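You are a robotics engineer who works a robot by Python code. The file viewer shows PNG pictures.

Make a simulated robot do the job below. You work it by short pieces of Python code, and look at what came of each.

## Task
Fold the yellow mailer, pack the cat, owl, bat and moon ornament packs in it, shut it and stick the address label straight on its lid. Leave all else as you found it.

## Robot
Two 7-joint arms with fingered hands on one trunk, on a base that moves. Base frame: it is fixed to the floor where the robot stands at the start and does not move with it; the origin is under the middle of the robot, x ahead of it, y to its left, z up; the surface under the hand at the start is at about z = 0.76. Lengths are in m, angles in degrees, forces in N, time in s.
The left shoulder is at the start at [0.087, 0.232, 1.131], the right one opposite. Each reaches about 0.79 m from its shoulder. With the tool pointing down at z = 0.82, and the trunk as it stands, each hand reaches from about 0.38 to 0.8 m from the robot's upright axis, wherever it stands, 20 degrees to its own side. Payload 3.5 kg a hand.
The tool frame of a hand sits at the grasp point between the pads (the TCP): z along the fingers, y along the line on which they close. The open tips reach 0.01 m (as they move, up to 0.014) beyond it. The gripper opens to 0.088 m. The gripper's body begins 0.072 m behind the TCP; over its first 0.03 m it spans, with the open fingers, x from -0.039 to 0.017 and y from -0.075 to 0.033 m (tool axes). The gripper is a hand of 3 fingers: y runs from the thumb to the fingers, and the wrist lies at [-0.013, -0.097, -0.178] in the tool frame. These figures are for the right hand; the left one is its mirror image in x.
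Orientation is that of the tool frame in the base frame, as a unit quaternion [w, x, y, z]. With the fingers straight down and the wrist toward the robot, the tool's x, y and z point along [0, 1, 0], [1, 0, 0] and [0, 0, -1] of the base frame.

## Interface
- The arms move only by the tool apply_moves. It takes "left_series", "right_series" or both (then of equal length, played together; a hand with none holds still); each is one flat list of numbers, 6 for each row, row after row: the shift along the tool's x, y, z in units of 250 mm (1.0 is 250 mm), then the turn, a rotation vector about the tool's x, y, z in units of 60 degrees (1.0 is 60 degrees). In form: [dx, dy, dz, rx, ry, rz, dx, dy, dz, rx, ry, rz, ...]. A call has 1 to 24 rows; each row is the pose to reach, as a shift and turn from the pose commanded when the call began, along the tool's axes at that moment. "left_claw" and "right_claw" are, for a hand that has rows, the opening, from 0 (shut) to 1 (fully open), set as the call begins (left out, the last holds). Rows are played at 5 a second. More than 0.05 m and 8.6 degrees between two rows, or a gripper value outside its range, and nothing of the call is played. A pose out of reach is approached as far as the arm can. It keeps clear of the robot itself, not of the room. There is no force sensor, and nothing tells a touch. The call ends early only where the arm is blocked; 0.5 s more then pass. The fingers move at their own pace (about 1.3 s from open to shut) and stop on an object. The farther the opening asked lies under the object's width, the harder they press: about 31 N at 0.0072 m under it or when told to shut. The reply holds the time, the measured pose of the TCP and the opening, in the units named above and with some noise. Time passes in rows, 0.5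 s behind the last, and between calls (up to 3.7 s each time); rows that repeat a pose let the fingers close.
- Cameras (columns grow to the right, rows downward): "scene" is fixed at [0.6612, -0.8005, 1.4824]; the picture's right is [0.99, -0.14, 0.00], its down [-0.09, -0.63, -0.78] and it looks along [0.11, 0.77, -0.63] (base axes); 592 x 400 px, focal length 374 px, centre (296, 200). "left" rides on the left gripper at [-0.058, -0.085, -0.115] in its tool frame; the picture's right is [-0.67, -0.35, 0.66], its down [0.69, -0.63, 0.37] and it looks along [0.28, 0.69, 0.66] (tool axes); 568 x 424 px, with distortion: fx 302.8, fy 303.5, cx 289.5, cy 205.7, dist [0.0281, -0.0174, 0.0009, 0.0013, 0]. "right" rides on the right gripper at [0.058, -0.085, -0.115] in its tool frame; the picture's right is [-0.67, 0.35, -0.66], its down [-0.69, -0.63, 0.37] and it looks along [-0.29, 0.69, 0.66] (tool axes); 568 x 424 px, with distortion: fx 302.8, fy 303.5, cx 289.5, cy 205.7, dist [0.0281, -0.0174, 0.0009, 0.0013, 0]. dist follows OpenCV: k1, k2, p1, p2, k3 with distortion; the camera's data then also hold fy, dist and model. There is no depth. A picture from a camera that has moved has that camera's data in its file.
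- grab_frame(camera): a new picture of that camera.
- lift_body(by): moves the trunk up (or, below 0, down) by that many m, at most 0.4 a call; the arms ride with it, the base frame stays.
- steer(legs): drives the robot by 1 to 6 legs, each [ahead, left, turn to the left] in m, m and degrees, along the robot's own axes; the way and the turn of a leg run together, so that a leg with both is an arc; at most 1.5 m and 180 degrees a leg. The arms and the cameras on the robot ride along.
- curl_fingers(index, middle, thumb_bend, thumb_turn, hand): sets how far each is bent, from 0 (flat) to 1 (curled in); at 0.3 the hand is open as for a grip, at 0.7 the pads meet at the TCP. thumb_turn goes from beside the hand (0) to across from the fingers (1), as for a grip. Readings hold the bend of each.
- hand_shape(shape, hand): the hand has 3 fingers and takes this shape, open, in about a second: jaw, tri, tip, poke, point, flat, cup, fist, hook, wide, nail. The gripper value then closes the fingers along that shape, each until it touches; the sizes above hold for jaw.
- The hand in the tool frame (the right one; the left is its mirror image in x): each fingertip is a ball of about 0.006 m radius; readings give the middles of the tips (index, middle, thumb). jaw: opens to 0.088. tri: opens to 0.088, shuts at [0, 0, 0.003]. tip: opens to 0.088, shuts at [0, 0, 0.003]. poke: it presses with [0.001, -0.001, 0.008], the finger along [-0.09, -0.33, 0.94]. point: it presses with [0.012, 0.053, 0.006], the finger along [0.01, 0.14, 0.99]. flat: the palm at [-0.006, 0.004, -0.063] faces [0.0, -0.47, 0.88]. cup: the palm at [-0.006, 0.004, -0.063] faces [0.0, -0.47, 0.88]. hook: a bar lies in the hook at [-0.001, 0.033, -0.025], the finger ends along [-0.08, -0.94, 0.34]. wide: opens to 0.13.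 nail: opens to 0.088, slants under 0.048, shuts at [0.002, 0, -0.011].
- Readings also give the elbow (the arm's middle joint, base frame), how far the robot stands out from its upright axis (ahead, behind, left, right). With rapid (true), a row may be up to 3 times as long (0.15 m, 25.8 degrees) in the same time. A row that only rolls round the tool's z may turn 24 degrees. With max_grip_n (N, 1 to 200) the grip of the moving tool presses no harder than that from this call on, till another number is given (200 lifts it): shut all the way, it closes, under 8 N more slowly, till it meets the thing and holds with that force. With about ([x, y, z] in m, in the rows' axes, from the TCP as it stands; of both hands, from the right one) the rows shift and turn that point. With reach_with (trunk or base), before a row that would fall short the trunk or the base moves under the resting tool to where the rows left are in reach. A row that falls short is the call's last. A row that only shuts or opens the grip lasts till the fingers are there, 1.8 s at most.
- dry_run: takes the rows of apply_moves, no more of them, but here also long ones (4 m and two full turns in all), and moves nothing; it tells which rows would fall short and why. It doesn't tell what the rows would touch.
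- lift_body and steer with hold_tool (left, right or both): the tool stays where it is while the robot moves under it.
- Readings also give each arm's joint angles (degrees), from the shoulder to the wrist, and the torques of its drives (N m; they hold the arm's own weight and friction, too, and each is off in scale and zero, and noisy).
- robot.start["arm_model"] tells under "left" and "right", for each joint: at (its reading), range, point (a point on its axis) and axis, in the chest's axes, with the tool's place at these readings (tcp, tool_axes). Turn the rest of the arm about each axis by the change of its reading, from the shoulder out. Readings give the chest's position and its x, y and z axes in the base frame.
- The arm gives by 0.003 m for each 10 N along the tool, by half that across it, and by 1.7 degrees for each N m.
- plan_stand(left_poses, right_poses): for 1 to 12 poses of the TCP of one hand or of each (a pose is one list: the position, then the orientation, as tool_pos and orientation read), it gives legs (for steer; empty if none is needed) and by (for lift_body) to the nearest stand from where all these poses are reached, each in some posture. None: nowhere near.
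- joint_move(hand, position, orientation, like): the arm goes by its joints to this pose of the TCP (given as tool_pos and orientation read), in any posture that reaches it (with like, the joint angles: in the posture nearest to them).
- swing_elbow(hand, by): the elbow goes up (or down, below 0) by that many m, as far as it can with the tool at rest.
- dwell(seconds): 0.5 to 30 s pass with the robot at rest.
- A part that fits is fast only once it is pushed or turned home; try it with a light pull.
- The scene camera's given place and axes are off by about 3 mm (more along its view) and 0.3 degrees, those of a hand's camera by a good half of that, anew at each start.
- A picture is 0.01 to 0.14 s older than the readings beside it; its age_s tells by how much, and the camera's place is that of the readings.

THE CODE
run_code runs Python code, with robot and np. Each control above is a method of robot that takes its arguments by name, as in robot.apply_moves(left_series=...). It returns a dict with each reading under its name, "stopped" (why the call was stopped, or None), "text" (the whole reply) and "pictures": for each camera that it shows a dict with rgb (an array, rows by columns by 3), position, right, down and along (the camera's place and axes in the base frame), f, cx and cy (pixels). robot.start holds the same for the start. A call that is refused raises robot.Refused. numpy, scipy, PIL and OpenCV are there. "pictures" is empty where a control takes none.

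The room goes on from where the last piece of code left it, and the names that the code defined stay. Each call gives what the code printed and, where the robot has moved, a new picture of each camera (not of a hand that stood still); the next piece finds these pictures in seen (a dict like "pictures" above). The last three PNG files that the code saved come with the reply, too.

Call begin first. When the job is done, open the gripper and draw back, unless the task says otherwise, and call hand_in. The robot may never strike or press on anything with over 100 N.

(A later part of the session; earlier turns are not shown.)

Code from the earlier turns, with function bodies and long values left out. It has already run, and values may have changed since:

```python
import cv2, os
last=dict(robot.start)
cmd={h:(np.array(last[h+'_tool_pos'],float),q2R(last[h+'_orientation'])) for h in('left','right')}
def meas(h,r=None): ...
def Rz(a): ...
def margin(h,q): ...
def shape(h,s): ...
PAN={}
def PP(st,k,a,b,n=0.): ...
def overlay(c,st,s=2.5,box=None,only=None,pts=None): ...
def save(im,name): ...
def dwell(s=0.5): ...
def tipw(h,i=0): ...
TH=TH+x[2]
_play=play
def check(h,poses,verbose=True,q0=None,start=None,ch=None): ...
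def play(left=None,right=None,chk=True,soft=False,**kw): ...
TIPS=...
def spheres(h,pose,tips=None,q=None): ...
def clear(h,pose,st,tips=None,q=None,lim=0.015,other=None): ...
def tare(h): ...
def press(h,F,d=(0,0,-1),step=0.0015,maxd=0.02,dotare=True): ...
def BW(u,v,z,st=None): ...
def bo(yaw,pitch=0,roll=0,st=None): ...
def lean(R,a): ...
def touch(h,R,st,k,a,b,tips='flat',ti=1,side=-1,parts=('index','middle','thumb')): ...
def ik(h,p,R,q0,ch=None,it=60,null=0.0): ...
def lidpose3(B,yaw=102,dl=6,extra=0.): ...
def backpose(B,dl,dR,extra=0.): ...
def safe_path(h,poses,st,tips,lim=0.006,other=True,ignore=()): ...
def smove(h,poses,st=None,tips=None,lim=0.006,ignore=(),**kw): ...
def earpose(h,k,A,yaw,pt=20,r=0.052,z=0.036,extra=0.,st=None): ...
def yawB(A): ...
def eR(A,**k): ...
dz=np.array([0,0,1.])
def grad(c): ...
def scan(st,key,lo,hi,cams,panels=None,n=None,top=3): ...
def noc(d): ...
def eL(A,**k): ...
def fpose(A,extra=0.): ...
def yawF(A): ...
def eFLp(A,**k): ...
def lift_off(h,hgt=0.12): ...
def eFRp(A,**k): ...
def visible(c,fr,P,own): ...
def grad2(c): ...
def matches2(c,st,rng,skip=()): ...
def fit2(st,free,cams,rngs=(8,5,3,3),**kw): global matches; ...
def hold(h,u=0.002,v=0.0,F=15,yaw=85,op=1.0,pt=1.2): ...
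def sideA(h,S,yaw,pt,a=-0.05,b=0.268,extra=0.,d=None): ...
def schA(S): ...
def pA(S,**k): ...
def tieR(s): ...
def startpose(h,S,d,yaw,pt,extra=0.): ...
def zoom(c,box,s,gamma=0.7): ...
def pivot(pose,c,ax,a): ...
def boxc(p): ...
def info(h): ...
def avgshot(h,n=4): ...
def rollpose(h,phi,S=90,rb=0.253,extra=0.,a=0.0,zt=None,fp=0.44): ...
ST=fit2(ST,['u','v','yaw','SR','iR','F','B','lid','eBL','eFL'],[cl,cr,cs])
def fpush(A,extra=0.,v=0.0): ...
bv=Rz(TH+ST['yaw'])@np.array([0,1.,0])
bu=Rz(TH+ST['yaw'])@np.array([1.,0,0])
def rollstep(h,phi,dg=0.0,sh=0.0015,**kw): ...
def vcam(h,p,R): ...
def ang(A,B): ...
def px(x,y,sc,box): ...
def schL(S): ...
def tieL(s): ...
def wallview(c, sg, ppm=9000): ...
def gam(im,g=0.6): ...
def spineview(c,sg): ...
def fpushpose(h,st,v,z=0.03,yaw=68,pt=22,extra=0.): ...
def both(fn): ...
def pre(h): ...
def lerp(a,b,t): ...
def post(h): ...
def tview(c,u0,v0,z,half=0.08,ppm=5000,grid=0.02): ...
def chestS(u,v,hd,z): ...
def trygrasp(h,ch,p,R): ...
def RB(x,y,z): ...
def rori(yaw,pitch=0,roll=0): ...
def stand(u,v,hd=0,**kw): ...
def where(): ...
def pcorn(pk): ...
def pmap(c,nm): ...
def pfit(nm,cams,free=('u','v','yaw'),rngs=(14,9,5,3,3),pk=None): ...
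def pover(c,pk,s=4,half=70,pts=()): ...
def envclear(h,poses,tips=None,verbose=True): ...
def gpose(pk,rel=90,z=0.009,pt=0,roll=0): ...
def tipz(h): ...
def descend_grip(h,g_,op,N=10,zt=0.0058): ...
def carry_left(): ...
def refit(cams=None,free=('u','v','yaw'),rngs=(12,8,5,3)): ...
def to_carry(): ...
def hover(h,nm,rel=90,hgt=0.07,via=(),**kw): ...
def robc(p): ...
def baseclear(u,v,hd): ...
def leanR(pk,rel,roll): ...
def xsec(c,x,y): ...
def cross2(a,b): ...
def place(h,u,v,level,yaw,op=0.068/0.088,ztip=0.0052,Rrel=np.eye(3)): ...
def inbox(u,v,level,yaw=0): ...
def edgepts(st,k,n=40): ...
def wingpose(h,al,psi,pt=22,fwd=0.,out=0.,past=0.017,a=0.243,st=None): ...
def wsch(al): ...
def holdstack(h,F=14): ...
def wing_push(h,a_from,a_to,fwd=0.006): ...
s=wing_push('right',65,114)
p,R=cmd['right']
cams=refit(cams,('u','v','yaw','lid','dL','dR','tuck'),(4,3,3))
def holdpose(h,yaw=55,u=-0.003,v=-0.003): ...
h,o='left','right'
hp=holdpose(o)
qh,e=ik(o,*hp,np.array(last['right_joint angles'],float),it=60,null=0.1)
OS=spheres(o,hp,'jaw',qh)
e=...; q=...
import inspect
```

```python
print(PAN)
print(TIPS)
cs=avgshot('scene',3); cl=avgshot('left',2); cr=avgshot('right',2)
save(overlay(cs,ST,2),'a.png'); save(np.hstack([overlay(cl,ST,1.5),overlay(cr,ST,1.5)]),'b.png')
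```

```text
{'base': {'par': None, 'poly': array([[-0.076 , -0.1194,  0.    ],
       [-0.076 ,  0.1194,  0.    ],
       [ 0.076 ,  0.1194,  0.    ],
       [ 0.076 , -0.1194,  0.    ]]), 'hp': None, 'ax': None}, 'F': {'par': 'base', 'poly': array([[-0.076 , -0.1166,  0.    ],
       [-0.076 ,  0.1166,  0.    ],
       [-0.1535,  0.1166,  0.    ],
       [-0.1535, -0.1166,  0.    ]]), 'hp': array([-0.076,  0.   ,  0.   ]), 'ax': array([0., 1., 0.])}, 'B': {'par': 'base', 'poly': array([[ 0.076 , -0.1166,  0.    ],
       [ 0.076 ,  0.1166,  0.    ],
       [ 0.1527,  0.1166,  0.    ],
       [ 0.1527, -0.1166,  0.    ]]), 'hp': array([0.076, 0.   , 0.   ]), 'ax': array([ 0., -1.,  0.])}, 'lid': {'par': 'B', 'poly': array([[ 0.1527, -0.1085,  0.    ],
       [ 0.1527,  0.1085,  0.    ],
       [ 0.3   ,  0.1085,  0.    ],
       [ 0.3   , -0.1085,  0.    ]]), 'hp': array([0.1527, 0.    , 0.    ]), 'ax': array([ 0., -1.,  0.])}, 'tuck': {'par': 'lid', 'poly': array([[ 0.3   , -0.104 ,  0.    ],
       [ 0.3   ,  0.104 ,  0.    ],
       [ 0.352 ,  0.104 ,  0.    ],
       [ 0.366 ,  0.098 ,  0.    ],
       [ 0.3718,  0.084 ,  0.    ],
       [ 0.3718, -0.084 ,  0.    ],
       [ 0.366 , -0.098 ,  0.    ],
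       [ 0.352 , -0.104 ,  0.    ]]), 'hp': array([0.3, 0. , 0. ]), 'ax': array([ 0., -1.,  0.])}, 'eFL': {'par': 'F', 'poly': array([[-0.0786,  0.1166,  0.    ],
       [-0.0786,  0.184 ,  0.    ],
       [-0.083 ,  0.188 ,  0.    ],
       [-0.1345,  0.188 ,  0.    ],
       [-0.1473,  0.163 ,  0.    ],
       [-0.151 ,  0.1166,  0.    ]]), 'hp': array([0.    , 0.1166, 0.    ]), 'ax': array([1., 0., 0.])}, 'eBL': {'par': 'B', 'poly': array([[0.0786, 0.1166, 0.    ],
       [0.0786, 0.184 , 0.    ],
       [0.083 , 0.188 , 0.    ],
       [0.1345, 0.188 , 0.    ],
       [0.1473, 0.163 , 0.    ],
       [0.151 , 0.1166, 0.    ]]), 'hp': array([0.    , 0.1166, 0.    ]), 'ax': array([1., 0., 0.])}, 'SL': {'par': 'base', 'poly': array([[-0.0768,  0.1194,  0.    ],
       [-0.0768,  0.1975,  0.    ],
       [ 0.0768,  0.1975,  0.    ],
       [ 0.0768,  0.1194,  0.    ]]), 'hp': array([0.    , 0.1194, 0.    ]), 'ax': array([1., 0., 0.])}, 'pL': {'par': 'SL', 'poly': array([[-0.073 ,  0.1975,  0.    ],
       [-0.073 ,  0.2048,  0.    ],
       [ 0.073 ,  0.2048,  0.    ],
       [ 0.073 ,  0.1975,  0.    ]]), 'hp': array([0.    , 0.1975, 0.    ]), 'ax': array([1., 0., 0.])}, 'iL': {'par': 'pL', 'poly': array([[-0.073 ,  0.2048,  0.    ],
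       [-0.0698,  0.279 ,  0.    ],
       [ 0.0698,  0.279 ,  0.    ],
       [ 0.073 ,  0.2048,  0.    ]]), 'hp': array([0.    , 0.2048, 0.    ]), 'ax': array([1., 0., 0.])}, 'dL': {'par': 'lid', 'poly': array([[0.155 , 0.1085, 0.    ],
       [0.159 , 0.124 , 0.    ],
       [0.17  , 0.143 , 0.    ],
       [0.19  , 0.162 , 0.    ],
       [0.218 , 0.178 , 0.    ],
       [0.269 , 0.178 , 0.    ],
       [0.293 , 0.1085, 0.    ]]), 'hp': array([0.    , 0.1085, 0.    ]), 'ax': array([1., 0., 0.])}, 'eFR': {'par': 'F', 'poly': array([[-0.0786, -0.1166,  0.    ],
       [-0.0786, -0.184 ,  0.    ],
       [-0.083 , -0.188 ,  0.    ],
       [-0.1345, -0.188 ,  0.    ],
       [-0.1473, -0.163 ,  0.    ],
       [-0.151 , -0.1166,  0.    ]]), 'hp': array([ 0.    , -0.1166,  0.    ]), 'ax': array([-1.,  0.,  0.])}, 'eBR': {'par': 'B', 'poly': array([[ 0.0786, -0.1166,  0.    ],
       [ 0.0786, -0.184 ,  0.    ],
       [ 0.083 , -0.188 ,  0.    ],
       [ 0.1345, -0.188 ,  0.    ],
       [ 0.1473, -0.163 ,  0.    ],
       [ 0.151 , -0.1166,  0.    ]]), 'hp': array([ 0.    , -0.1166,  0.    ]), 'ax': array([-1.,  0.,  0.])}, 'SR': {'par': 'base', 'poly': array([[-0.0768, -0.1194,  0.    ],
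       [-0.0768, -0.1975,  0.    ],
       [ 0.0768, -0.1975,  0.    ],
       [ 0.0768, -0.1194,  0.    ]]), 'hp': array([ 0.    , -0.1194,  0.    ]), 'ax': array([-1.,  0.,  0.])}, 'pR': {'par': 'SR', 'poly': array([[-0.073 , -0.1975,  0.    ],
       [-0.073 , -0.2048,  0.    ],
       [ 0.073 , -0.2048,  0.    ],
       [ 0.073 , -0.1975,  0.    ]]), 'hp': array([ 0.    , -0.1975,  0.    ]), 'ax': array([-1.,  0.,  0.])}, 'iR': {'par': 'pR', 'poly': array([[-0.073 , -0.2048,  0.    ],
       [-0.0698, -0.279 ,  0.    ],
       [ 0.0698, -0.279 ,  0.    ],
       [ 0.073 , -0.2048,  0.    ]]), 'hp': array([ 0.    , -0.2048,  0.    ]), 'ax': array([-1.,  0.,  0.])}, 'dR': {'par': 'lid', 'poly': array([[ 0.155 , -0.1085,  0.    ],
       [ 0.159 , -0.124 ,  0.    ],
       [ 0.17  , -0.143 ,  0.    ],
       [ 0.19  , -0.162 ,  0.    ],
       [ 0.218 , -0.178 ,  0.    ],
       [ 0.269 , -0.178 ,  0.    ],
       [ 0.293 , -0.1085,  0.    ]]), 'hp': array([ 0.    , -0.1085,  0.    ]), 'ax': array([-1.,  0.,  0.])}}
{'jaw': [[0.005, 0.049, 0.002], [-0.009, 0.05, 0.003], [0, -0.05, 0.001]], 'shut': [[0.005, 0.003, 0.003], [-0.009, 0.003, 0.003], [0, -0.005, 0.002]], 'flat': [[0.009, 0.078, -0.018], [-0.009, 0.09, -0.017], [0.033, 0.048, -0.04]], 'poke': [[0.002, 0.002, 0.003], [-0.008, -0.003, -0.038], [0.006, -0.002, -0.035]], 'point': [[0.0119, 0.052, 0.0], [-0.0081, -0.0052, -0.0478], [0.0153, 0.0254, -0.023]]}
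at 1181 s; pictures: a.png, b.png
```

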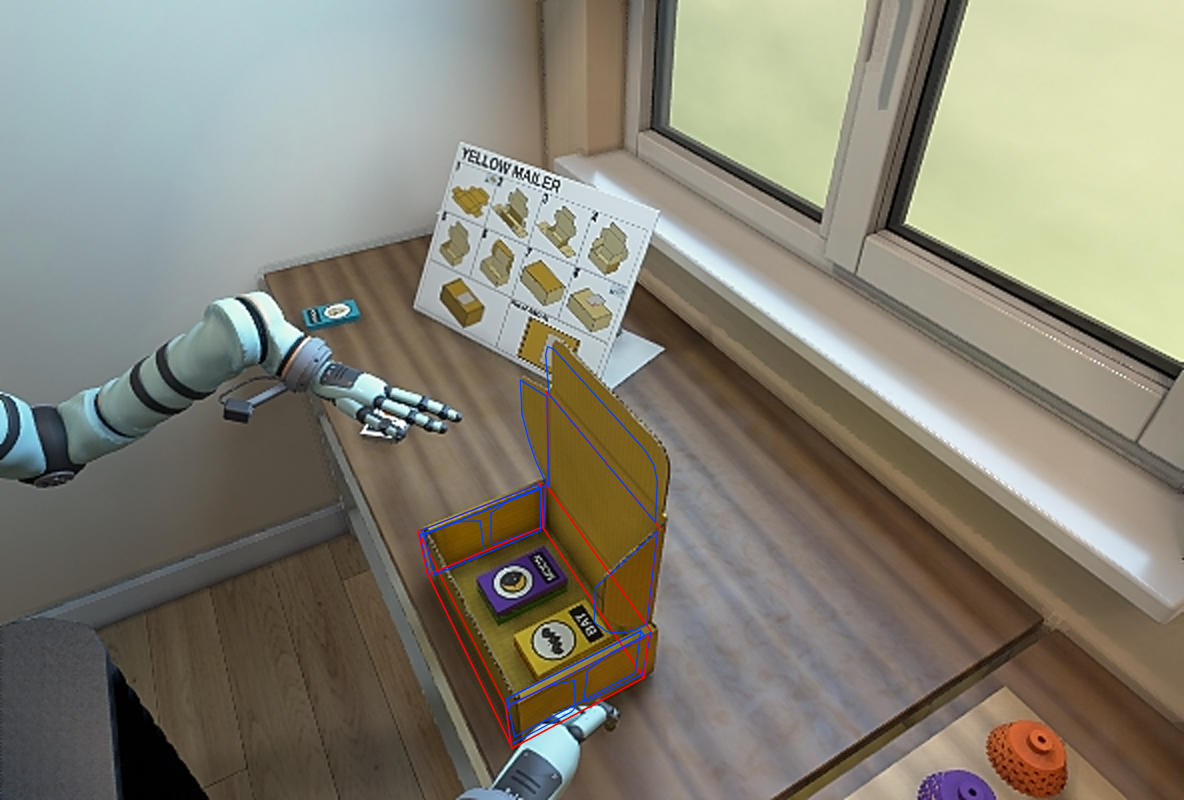

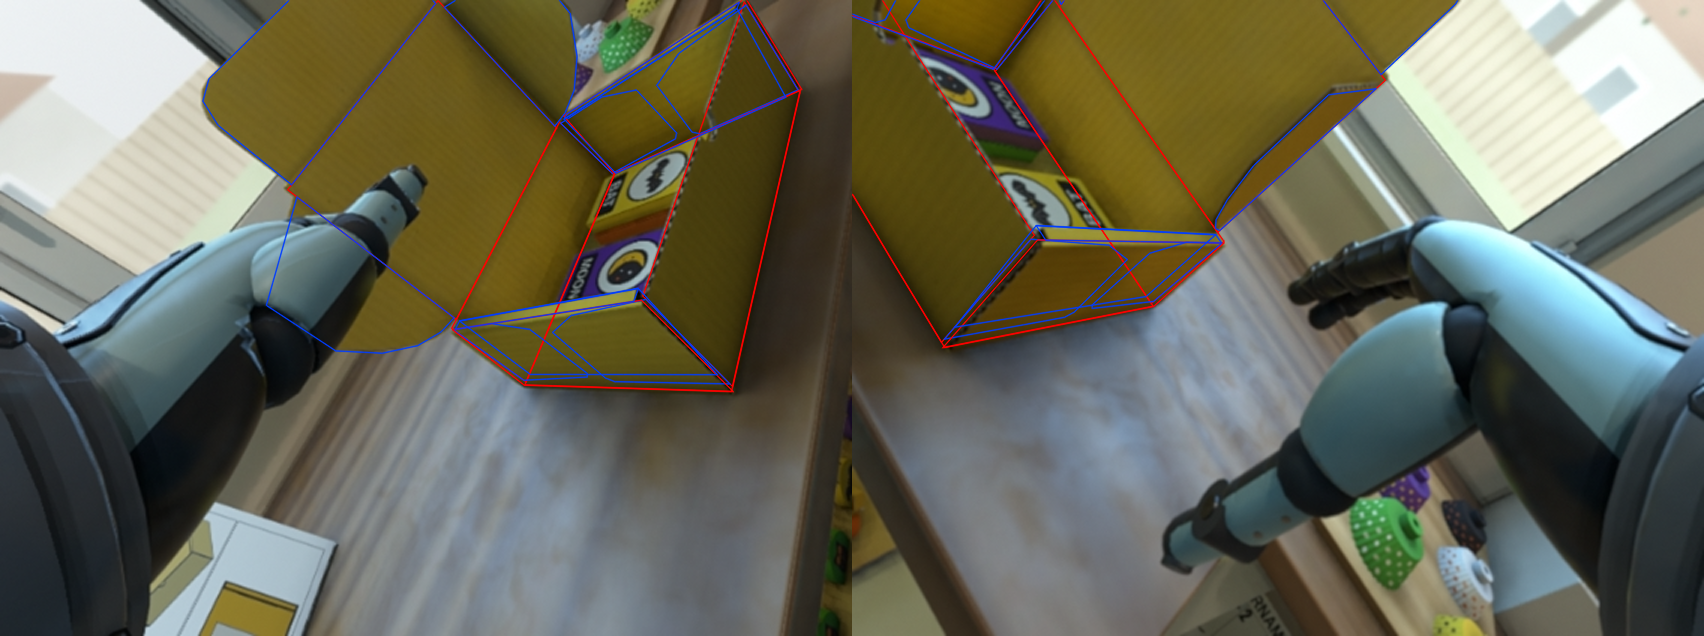

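```python
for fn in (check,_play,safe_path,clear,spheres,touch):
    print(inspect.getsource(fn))
print(boxc(cmd['right'][0]), rori(cmd['right'][1]) if 'rori' in globals() else '')
```

```text
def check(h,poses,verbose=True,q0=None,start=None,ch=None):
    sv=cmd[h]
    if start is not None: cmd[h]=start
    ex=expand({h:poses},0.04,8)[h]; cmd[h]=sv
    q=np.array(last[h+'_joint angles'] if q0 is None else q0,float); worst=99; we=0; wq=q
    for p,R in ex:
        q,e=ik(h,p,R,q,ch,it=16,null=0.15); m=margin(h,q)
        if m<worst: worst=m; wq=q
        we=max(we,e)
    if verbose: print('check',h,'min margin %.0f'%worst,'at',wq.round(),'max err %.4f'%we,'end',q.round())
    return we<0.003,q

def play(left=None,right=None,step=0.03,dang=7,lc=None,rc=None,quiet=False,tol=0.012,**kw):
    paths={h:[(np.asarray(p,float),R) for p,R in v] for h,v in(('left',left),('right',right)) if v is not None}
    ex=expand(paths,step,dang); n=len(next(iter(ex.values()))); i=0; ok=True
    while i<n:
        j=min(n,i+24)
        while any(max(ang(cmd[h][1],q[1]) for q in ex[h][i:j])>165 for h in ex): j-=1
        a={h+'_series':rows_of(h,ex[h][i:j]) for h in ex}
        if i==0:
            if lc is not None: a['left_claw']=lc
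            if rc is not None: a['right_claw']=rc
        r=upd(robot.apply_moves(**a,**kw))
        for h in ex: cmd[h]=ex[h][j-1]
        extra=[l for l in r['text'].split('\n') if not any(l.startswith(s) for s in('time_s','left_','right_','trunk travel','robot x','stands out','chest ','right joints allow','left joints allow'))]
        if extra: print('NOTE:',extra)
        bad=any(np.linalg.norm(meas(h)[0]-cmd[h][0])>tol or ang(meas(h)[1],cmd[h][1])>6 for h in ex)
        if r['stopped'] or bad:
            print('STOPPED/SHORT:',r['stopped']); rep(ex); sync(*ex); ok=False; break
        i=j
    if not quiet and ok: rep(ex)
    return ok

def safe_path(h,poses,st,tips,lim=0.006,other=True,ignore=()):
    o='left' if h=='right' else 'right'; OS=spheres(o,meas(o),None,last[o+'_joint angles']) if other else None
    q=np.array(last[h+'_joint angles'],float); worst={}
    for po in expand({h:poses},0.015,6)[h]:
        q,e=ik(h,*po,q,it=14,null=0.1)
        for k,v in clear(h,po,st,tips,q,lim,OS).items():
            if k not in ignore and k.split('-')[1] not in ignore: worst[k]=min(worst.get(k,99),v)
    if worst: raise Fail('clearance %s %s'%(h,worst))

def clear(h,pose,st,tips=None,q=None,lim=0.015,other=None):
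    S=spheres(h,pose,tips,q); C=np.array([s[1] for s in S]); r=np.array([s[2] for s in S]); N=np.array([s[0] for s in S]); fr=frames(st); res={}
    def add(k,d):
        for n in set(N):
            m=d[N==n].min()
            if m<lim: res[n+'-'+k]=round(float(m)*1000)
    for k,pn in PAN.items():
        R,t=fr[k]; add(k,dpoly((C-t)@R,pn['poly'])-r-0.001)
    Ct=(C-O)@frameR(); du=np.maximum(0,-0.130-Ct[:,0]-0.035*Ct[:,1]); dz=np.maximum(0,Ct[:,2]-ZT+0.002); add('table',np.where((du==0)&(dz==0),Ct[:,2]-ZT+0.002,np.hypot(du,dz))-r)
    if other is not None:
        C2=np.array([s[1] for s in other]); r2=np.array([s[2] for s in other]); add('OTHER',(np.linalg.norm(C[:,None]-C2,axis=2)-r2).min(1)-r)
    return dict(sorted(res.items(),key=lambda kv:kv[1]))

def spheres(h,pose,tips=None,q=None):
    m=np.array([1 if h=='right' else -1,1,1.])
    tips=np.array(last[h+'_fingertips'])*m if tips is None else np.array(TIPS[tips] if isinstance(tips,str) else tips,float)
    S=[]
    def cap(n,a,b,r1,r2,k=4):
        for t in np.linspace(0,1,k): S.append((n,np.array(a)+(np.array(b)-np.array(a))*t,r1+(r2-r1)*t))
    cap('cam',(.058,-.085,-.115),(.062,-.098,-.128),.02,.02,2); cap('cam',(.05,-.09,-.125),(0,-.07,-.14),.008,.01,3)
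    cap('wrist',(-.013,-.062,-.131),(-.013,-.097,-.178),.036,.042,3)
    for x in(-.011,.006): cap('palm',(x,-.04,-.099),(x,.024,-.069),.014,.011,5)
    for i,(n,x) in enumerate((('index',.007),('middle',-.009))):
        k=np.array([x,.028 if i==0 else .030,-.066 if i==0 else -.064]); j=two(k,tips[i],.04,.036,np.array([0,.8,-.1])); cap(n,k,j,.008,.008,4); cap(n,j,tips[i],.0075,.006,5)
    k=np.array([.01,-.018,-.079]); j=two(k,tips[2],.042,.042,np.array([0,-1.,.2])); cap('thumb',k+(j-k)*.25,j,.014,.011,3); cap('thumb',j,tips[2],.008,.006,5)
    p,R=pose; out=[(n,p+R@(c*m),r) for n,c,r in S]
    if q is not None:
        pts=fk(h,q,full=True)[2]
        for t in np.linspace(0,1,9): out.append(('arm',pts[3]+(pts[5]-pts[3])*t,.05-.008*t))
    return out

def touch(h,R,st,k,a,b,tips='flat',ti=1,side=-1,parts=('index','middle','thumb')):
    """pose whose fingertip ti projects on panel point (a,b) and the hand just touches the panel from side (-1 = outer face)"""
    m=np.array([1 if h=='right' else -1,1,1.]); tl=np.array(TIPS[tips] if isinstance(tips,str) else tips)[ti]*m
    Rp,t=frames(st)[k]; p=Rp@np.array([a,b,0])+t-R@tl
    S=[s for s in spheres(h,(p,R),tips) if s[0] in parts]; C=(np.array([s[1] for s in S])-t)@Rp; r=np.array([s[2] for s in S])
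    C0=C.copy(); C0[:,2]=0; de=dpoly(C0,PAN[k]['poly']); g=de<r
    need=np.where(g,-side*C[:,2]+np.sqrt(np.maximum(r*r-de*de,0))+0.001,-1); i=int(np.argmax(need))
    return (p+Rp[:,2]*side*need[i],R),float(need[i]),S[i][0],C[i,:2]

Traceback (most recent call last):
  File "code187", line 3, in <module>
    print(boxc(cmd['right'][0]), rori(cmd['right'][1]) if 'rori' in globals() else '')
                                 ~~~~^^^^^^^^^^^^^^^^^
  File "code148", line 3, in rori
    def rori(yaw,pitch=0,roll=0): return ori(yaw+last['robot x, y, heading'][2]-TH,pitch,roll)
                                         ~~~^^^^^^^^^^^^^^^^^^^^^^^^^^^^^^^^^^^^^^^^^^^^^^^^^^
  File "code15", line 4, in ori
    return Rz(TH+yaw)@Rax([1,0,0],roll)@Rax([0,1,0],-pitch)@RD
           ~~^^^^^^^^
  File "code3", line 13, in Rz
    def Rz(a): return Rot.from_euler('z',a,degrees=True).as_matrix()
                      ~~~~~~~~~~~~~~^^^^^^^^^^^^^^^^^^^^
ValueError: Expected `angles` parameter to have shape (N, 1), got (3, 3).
at 1181 s; pictures: none, as the robot has not moved
```

```python
hp=holdpose('right')
p,R=cmd['right']; print(boxc(p))
smove('right',[(BW(-0.09,-0.19,0.17),R),(BW(-0.03,-0.03,0.17),hp[1])],tips='jaw',quiet=True,lim=0.008)
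holdstack('right')
```

```text
[-0.07740933 -0.22072617  0.12216225]
press right moved 16.5 mm F [-5.9 -4.9 15.3] cmd [-0.0299 -0.0174  0.0245] meas [-0.0324 -0.0142  0.0309] [[0.0044, 0.0463, 0.0033], [-0.0098, 0.0471, 0.0027], [0.0002, -0.0466, 0.0021]]
tips [[17.0, 41.0, 29.0], [30.0, 33.0, 29.0], [-32.0, -38.0, 28.0]] bend [0.34, 0.33, 0.37, 0.98] F [-6.1 -4.7 15.3] err [-2.4  3.2  6.4]
at 1195 s; pictures: scene, right
```

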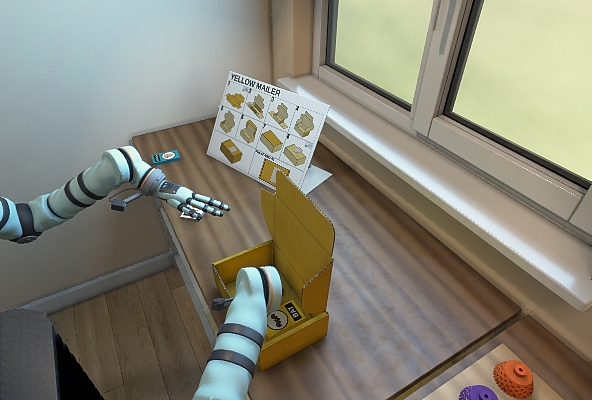

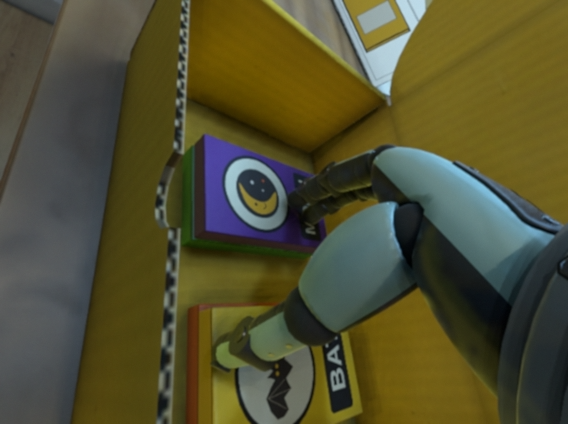

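```python
po=wingpose('left',0,42,out=0.012)[0]
fh=Rz(TH+ST['yaw']-42)@np.array([1.,0,0])
BV=Rz(TH+ST['yaw'])@np.array([0,1.,0]); BU=Rz(TH+ST['yaw'])@np.array([1.,0,0])
print(boxc(po[0]),boxc(cmd['left'][0]))
smove('left',[(po[0]-0.06*fh+0.02*BV,po[1]),po],tips='flat',lim=0.003,quiet=True,step=0.012)
dwell(0.5); tare('left'); info('left')
cl=avgshot('left',2); cr=avgshot('right',2)
save(np.hstack([overlay(cl,ST,1.5,pts=[tipw('left',i) for i in range(2)]),overlay(cr,ST,1.5,pts=[tipw('left',i) for i in range(2)])]),'b.png')
```

```text
[0.06765636 0.23205584 0.11981295] [-0.07100536  0.20036942  0.135     ]
tips [[110.0, 182.0, 169.0], [129.0, 189.0, 171.0], [65.0, 188.0, 176.0]] bend [0.0, 0.0, 0.7, 0.01] F [0. 0. 0.] err [-1.3  0.8  1.9]
at 1201 s; pictures: scene, left, b.png
```

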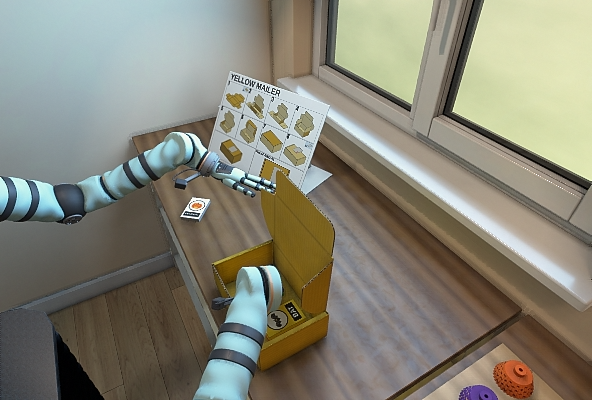

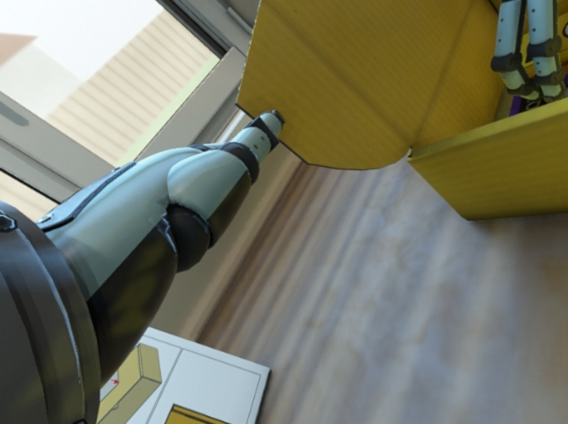

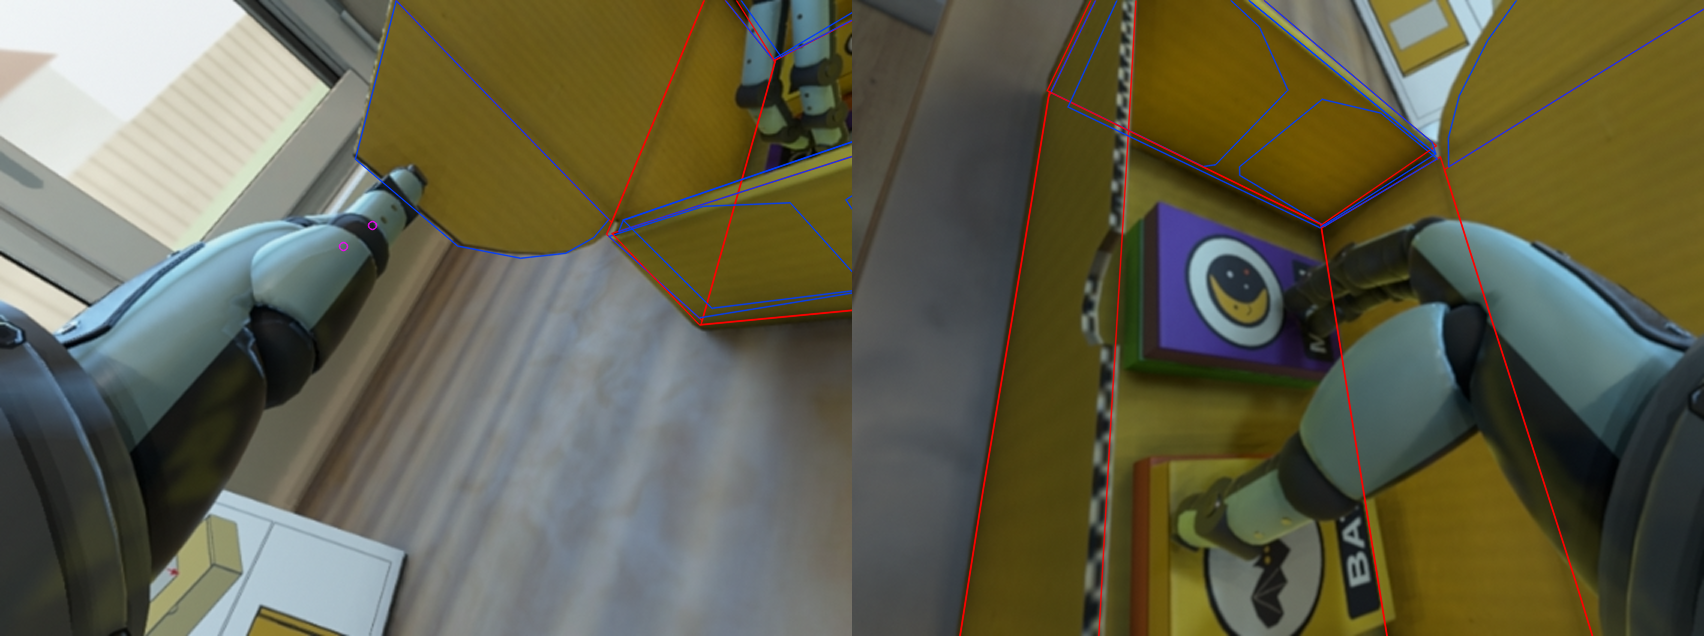

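```python
def wp(al,extra=0.):
    w=wsch(al); w['fwd']+=extra; return wingpose('left',al,**w)[0]
seq=[wp(0,0.004),wp(8,0.006),wp(15,0.004),wp(20,0.0)]
play(left=seq,step=0.004,dang=2,quiet=True); dwell(0.5); info('left')
c=avgshot('left',2); s=fit2(dict(ST,dL=20),['lid','dL'],[c],rngs=(14,9,5,3)); print(s['lid'],s['dL']); save(overlay(c,s,1.5),'a.png')
```

```text
tips [[65.0, 169.0, 171.0], [85.0, 179.0, 170.0], [21.0, 174.0, 175.0]] bend [0.0, 0.0, 0.7, 0.0] F [1.5 1.5 2.3] err [-1.6  1.2  0.2]
fit n=102 med 2.07 lid=-5.5(0.3) dL=16.9(1.4)
-5.512061327351319 16.90618786041575
at 1207 s; pictures: scene, left, a.png
```

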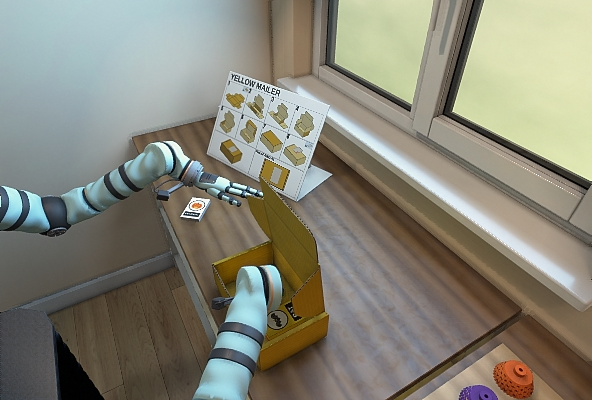

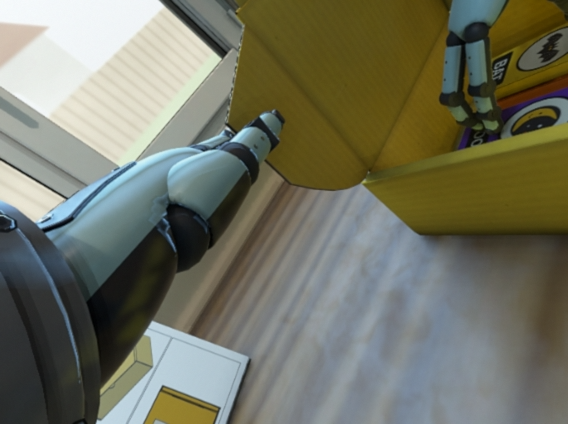

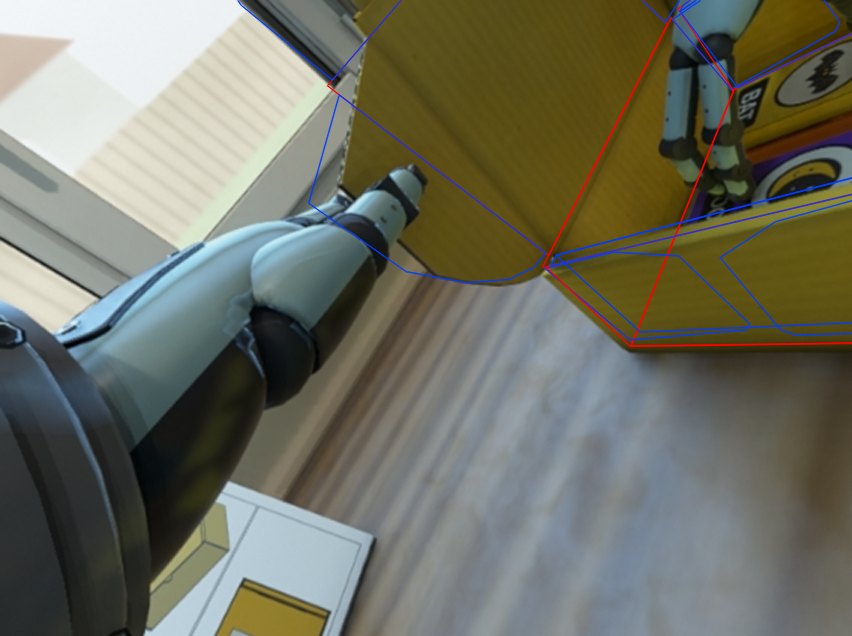

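```python
cs=avgshot('scene',3)
s=fit2(dict(ST,lid=13,dL=8),['lid','dL','B'],[c],rngs=(9,5,3)); 
save(np.hstack([overlay(c,s,1.5),cv2.resize(overlay(cs,s,3,box=(180,150,380,362)),(600,636))]),'a.png')
```

```text
fit n=149 med 0.87 lid=3.4(0.8) dL=10.9(1.1) B=92.3(0.2)
at 1209 s; pictures: a.png
```

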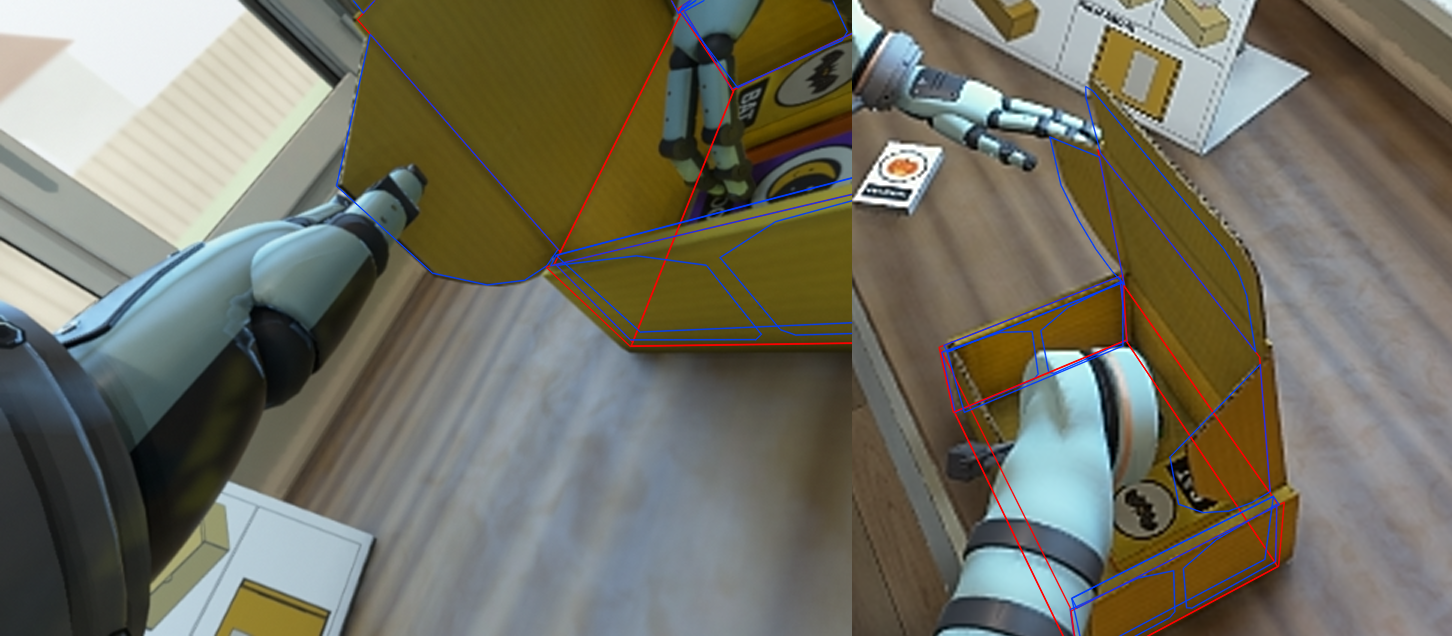

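```python
play(left=[wp(al) for al in (28,36,45)],step=0.004,dang=2,quiet=True); dwell(0.5); info('left'); info('right')
c=avgshot('left',2); s=fit2(dict(ST,dL=35,B=91,lid=3),['lid','dL','B'],[c],rngs=(14,9,5,3)); save(overlay(c,s,1.5),'a.png')
```

```text
tips [[53.0, 158.0, 174.0], [68.0, 172.0, 172.0], [8.0, 152.0, 177.0]] bend [0.0, 0.0, 0.7, 0.0] F [2.4 3.4 3.3] err [-1.2  1.2  1.8]
tips [[18.0, 41.0, 29.0], [31.0, 33.0, 29.0], [-31.0, -36.0, 31.0]] bend [0.34, 0.33, 0.38, 0.98] F [-5.7 -5.  16.1] err [-1.7  3.   7.2]
fit n=158 med 1.52 lid=3.7(1.0) dL=39.9(0.6) B=88.1(0.5)
at 1214 s; pictures: scene, left, a.png
```

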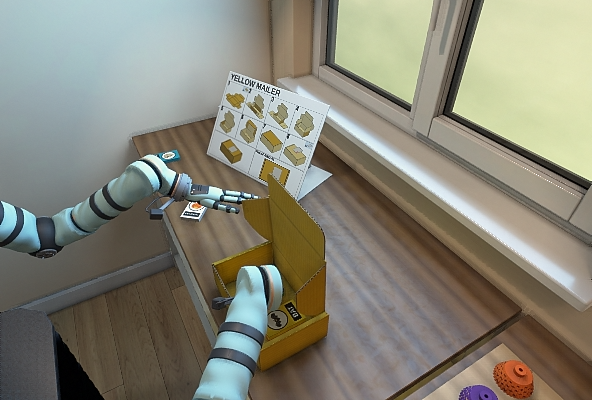

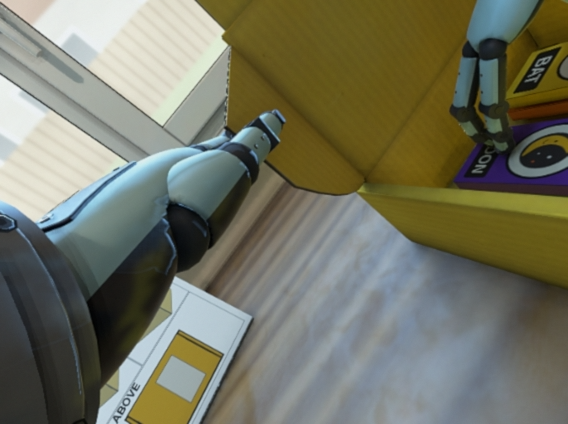

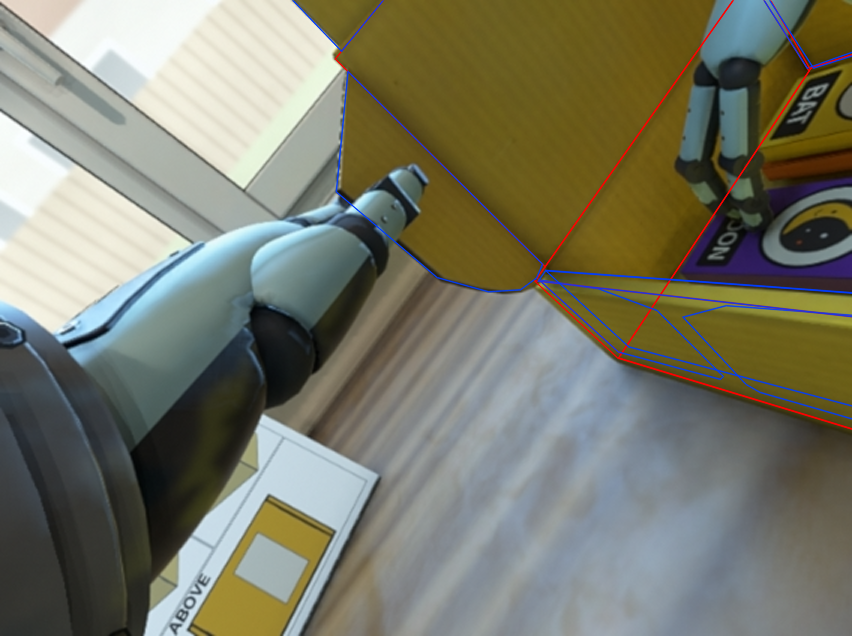

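```python
play(left=[wp(al) for al in (55,65)],step=0.004,dang=2,quiet=True); dwell(0.5); info('left')
s2=wing_push('left',65,116); info('right')
```

```text
tips [[40.0, 139.0, 170.0], [56.0, 152.0, 172.0], [-4.0, 132.0, 177.0]] bend [0.0, 0.0, 0.7, 0.0] F [5.6 2.2 2.9] err [-0.7  1.2  1.3]
fit n=217 med 1.57 lid=4.7(0.6) dL=119.8(0.5)
fit n=224 med 1.34 lid=2.5(0.4) dL=87.6(0.3)
tips [[18.0, 40.0, 30.0], [30.0, 33.0, 30.0], [-31.0, -37.0, 31.0]] bend [0.34, 0.33, 0.38, 0.97] F [-3.  -3.1 14.4] err [-1.7  2.5  7.4]
at 1229 s; pictures: scene, left, a.png
```

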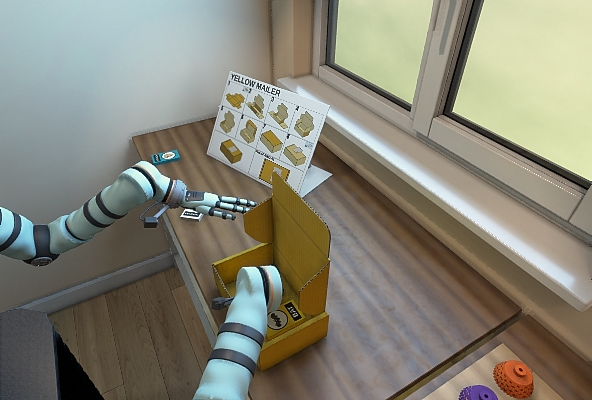

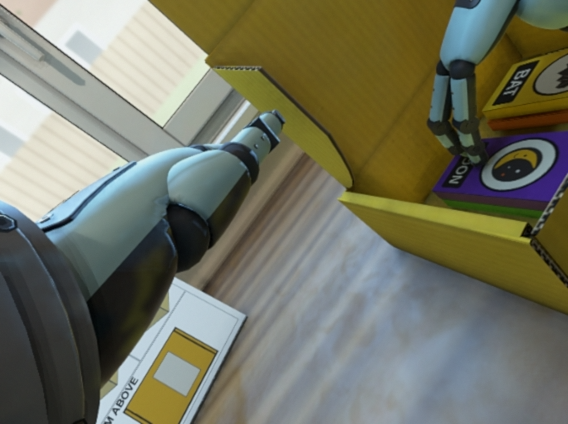

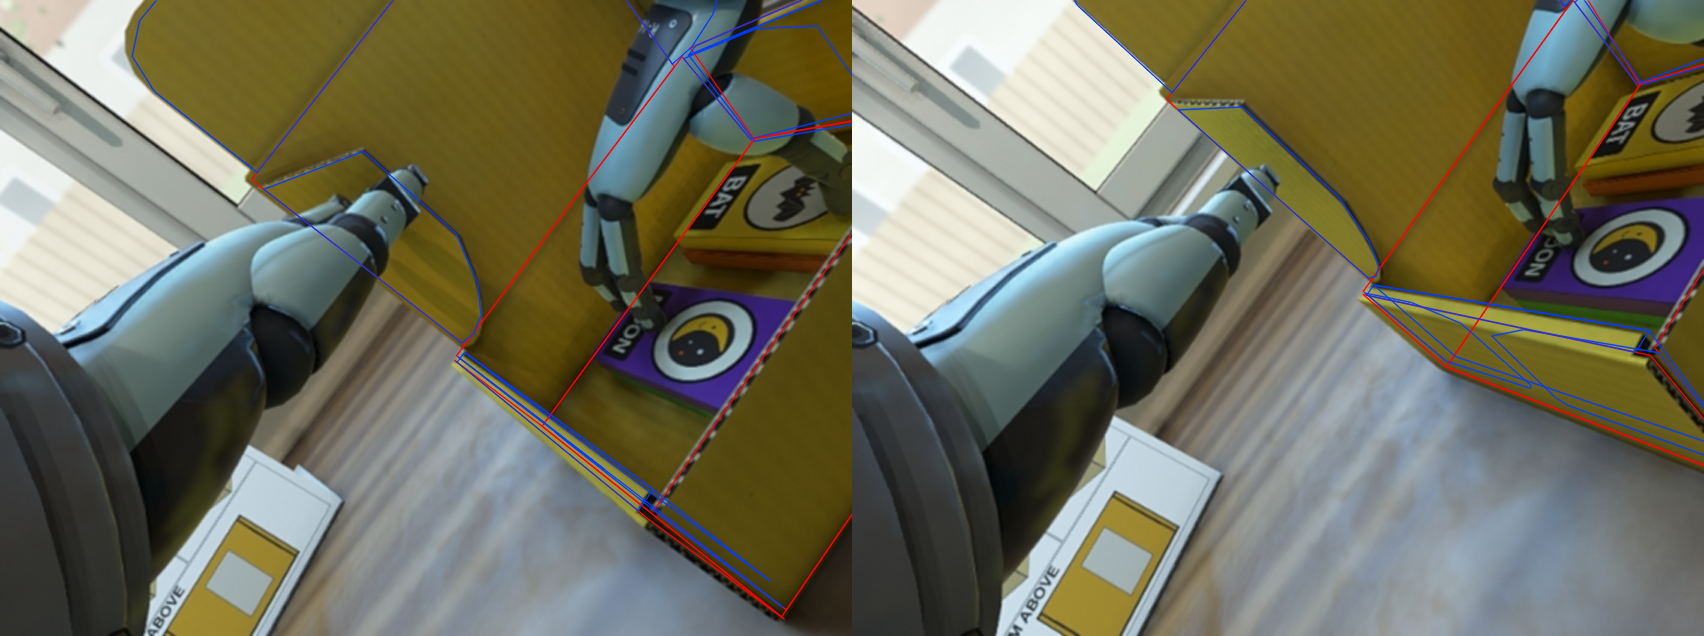

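```python
ST['dL']=87; ST['lid']=2.8
FD=np.array([0,np.cos(np.radians(42)),np.sin(np.radians(42))]); FN=np.array([0,-FD[2],FD[1]])
def edgepose(h,lid,th,sig,psi,b,d=0.017,off=0.,B=None):
    sg=1 if h=='left' else -1
    s=dict(ST,lid=lid,tuck=th); 
    if B is not None: s['B']=B
    R=bo(-sg*psi,42-sig); tl=np.array(TIPS['flat'][0])*[-sg,1,1]
    ct=tl-d*FD+(0.0075+off)*FN
    return (PP(s,'tuck',0.3718,b)-R@ct,R),s
SCH=[(3,1,18),(9,3,16),(14,6,12),(14,15,4),(12,30,-4),(10,50,-9),(8,70,-11),(6,88,-12),(6,100,-12)]
OS=spheres('right',meas('right'),None,last['right_joint angles'])
for psi,b in((30,0.07),(40,0.07),(30,0.05)):
    q=np.array(last['left_joint angles']); print('psi',psi,b)
    st0=cmd['left']
    for l,th,sig in SCH:
        po,s=edgepose('left',l,th,sig,psi,b)
        ok,q=check('left',[po],verbose=False,q0=q,start=st0); st0=po
        print(l,th,ok,round(margin('left',q)),q.round(),boxc(PP(s,'tuck',0.3718,b)).round(3),clear('left',po,s,'flat',q,0.02,OS))
```

```text
psi 30 0.07
3 1 True 45 [ 51.  22. -10.  99.  58. -84.  28.] [0.087 0.07  0.294] {'index-tuck': 6, 'middle-tuck': 7}
9 3 True 38 [ 46.  23. -11. 106.  57. -84.  31.] [0.062 0.07  0.294] {'index-tuck': 6, 'middle-tuck': 7}
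14 6 True 32 [ 41.  23. -12. 112.  53. -79.  31.] [0.039 0.07  0.29 ] {'middle-tuck': 6, 'index-tuck': 6}
14 15 True 30 [ 35.  22. -12. 114.  45. -66.  25.] [0.029 0.07  0.286] {'middle-tuck': 5, 'index-tuck': 7}
12 30 True 30 [ 29.  20. -13. 114.  38. -50.  17.] [0.02  0.07  0.279] {'middle-tuck': 4, 'index-tuck': 7}
10 50 True 31 [ 25.  19. -15. 113.  34. -38.  12.] [0.009 0.07  0.263] {'middle-tuck': 3, 'index-tuck': 7}
8 70 True 33 [ 22.  19. -16. 111.  31. -30.   9.] [0.005 0.07  0.243] {'middle-tuck': 3, 'index-tuck': 7}
6 88 True 37 [ 21.  20. -18. 107.  30. -24.   6.] [0.007 0.07  0.224] {'middle-tuck': 2, 'index-tuck': 4}
6 100 True 39 [ 21.  20. -19. 105.  29. -20.   5.] [0.008 0.07  0.209] {'middle-tuck': 1, 'index-tuck': 1}
psi 40 0.07
3 1 True 49 [ 52.  26. -10.  93.  71. -80.  15.] [0.087 0.07  0.294] {'index-tuck': 5, 'middle-tuck': 8}
9 3 True 44 [ 48.  27. -10. 100.  70. -79.  18.] [0.062 0.07  0.294] {'index-tuck': 5, 'middle-tuck': 8}
14 6 True 38 [ 42.  26.  -9. 106.  67. -75.  17.] [0.039 0.07  0.29 ] {'index-tuck': 6, 'middle-tuck': 7}
14 15 True 35 [ 36.  24.  -8. 109.  63. -64.   8.] [0.029 0.07  0.286] {'middle-tuck': 6, 'index-tuck': 6}
12 30 True 36 [ 31.  21.  -8. 108.  62. -51.  -3.] [0.02  0.07  0.279] {'middle-tuck': 4, 'index-tuck': 6}
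10 50 True 36 [ 26.  20. -10. 108.  63. -40. -12.] [0.009 0.07  0.263] {'middle-tuck': 3, 'index-tuck': 7}
8 70 True 39 [ 24.  21. -12. 105.  66. -32. -20.] [0.005 0.07  0.243] {'middle-tuck': 2, 'index-tuck': 7}
6 88 True 42 [ 24.  23. -15. 102.  71. -25. -28.] [0.007 0.07  0.224] {'middle-tuck': 1, 'index-tuck': 4}
6 100 True 44 [ 24.  25. -18. 100.  75. -21. -33.] [0.008 0.07  0.209] {'middle-tuck': 0, 'index-tuck': 1, 'middle-dL': 20}
psi 30 0.05
3 1 True 43 [ 52.  20. -12.  98.  55. -84.  30.] [0.087 0.05  0.294] {'middle-tuck': 6, 'index-tuck': 6}
9 3 True 39 [ 48.  21. -13. 105.  54. -84.  33.] [0.062 0.05  0.294] {'middle-tuck': 6, 'index-tuck': 6}
14 6 True 33 [ 42.  21. -14. 111.  50. -80.  33.] [0.039 0.05  0.29 ] {'middle-tuck': 5, 'index-tuck': 6}
14 15 True 30 [ 36.  20. -15. 114.  42. -66.  27.] [0.029 0.05  0.286] {'middle-tuck': 4, 'index-tuck': 7}
12 30 True 31 [ 31.  19. -16. 113.  34. -50.  21.] [0.02  0.05  0.279] {'middle-tuck': 3, 'index-tuck': 7}
10 50 True 32 [ 26.  18. -18. 112.  28. -38.  17.] [0.009 0.05  0.263] {'middle-tuck': 2, 'index-tuck': 7}
8 70 True 34 [ 23.  18. -19. 110.  25. -30.  14.] [0.005 0.05  0.243] {'middle-tuck': 1, 'index-tuck': 7}
6 88 True 38 [ 22.  18. -20. 106.  23. -24.  12.] [0.007 0.05  0.224] {'middle-tuck': 1, 'index-tuck': 4}
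6 100 True 40 [ 22.  18. -21. 104.  22. -21.  11.] [0.008 0.05  0.209] {'middle-tuck': 1, 'index-tuck': 1}
at 1229 s; pictures: none, as the robot has not moved
```

```python
po,s=edgepose('left',3,1,18,32,0.065,off=0.012)
p,R=cmd['left']
smove('left',[(p+0.02*BV-0.03*BU,R),(p+0.02*BV-0.04*BU+0.16*dz,R),(po[0]+0.025*dz,po[1]),po],tips='flat',lim=0.006,quiet=True,step=0.025)
dwell(0.8); tare('left'); info('left')
c=avgshot('left',3); cs=avgshot('scene',3); s=fit2(dict(ST),['lid','tuck','dR'],[c],rngs=(9,5,3))
save(np.hstack([overlay(c,s,1.5),cv2.resize(overlay(cs,s,3,box=(180,130,380,342)),(600,636))]),'a.png')
```

```text
tips [[108.0, 55.0, 311.0], [125.0, 65.0, 315.0], [63.0, 53.0, 318.0]] bend [0.02, 0.0, 0.7, 0.0] F [0. 0. 0.] err [0.7 0.8 3.5]
fit n=119 med 0.71 lid=6.1(0.1) tuck=-15.6(14.2) dR=54.0(5.4)
at 1237 s; pictures: scene, left, a.png
```

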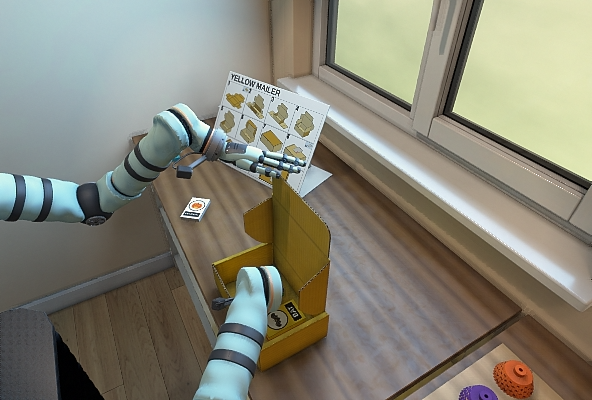

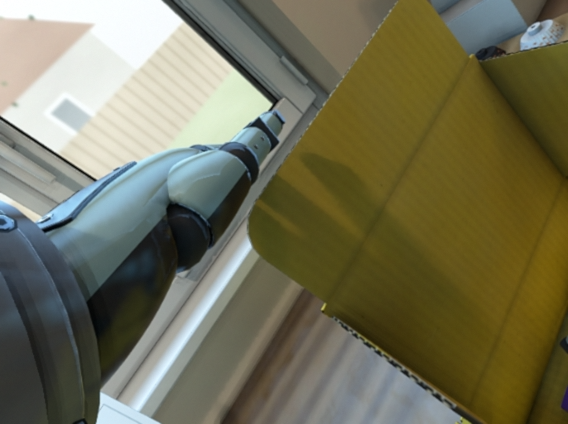

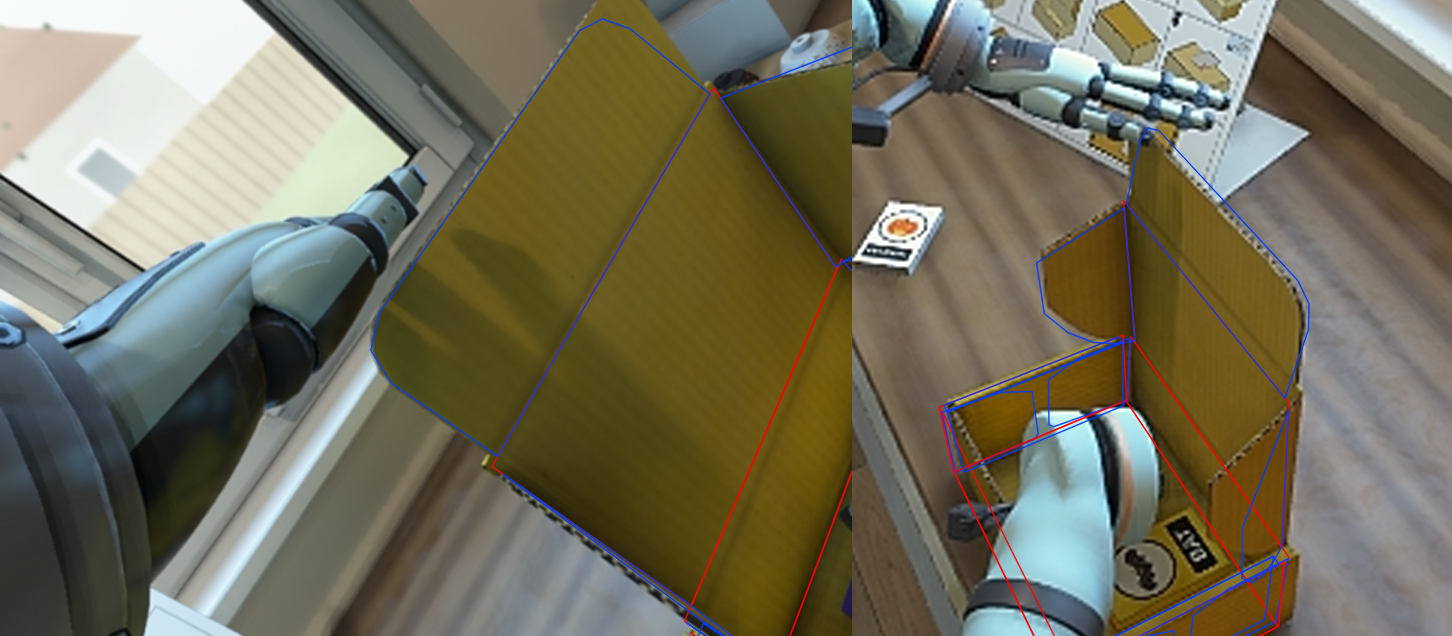

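```python
s=fit2(dict(ST,tuck=0,lid=5),['lid','B'],[c],rngs=(9,5,3))
print(boxc(PP(s,'tuck',0.3718,0.065)))
press('left',2.0,step=0.0015,maxd=0.024); info('left')
c2=avgshot('left',3); s2=fit2(dict(s),['lid','B'],[c2],rngs=(9,5,3)); print(boxc(PP(s2,'tuck',0.3718,0.065)))
save(np.hstack([overlay(c,s,1.5),overlay(c2,s2,1.5,pts=[tipw('left',i) for i in range(3)])]),'a.png')
```

```text
fit n=143 med 0.75 lid=1.0(0.4) B=88.4(0.2)
[0.0804179  0.065      0.29475769]
press left moved 21.0 mm F [ 1.8 -0.4  5.3] cmd [0.0267 0.0822 0.2386] meas [0.0254 0.0837 0.2426] [[-0.0096, 0.0791, -0.0191], [0.0092, 0.0887, -0.017], [-0.0339, 0.0473, -0.0388]]
tips [[105.0, 54.0, 293.0], [123.0, 65.0, 295.0], [61.0, 53.0, 298.0]] bend [0.0, 0.0, 0.7, 0.0] F [ 1.8 -0.5  5.3] err [-1.2  1.5  4. ]
fit n=133 med 1.13 lid=3.4(0.4) B=86.8(0.2)
[0.07909734 0.065      0.29468092]
at 1249 s; pictures: scene, left, a.png
```

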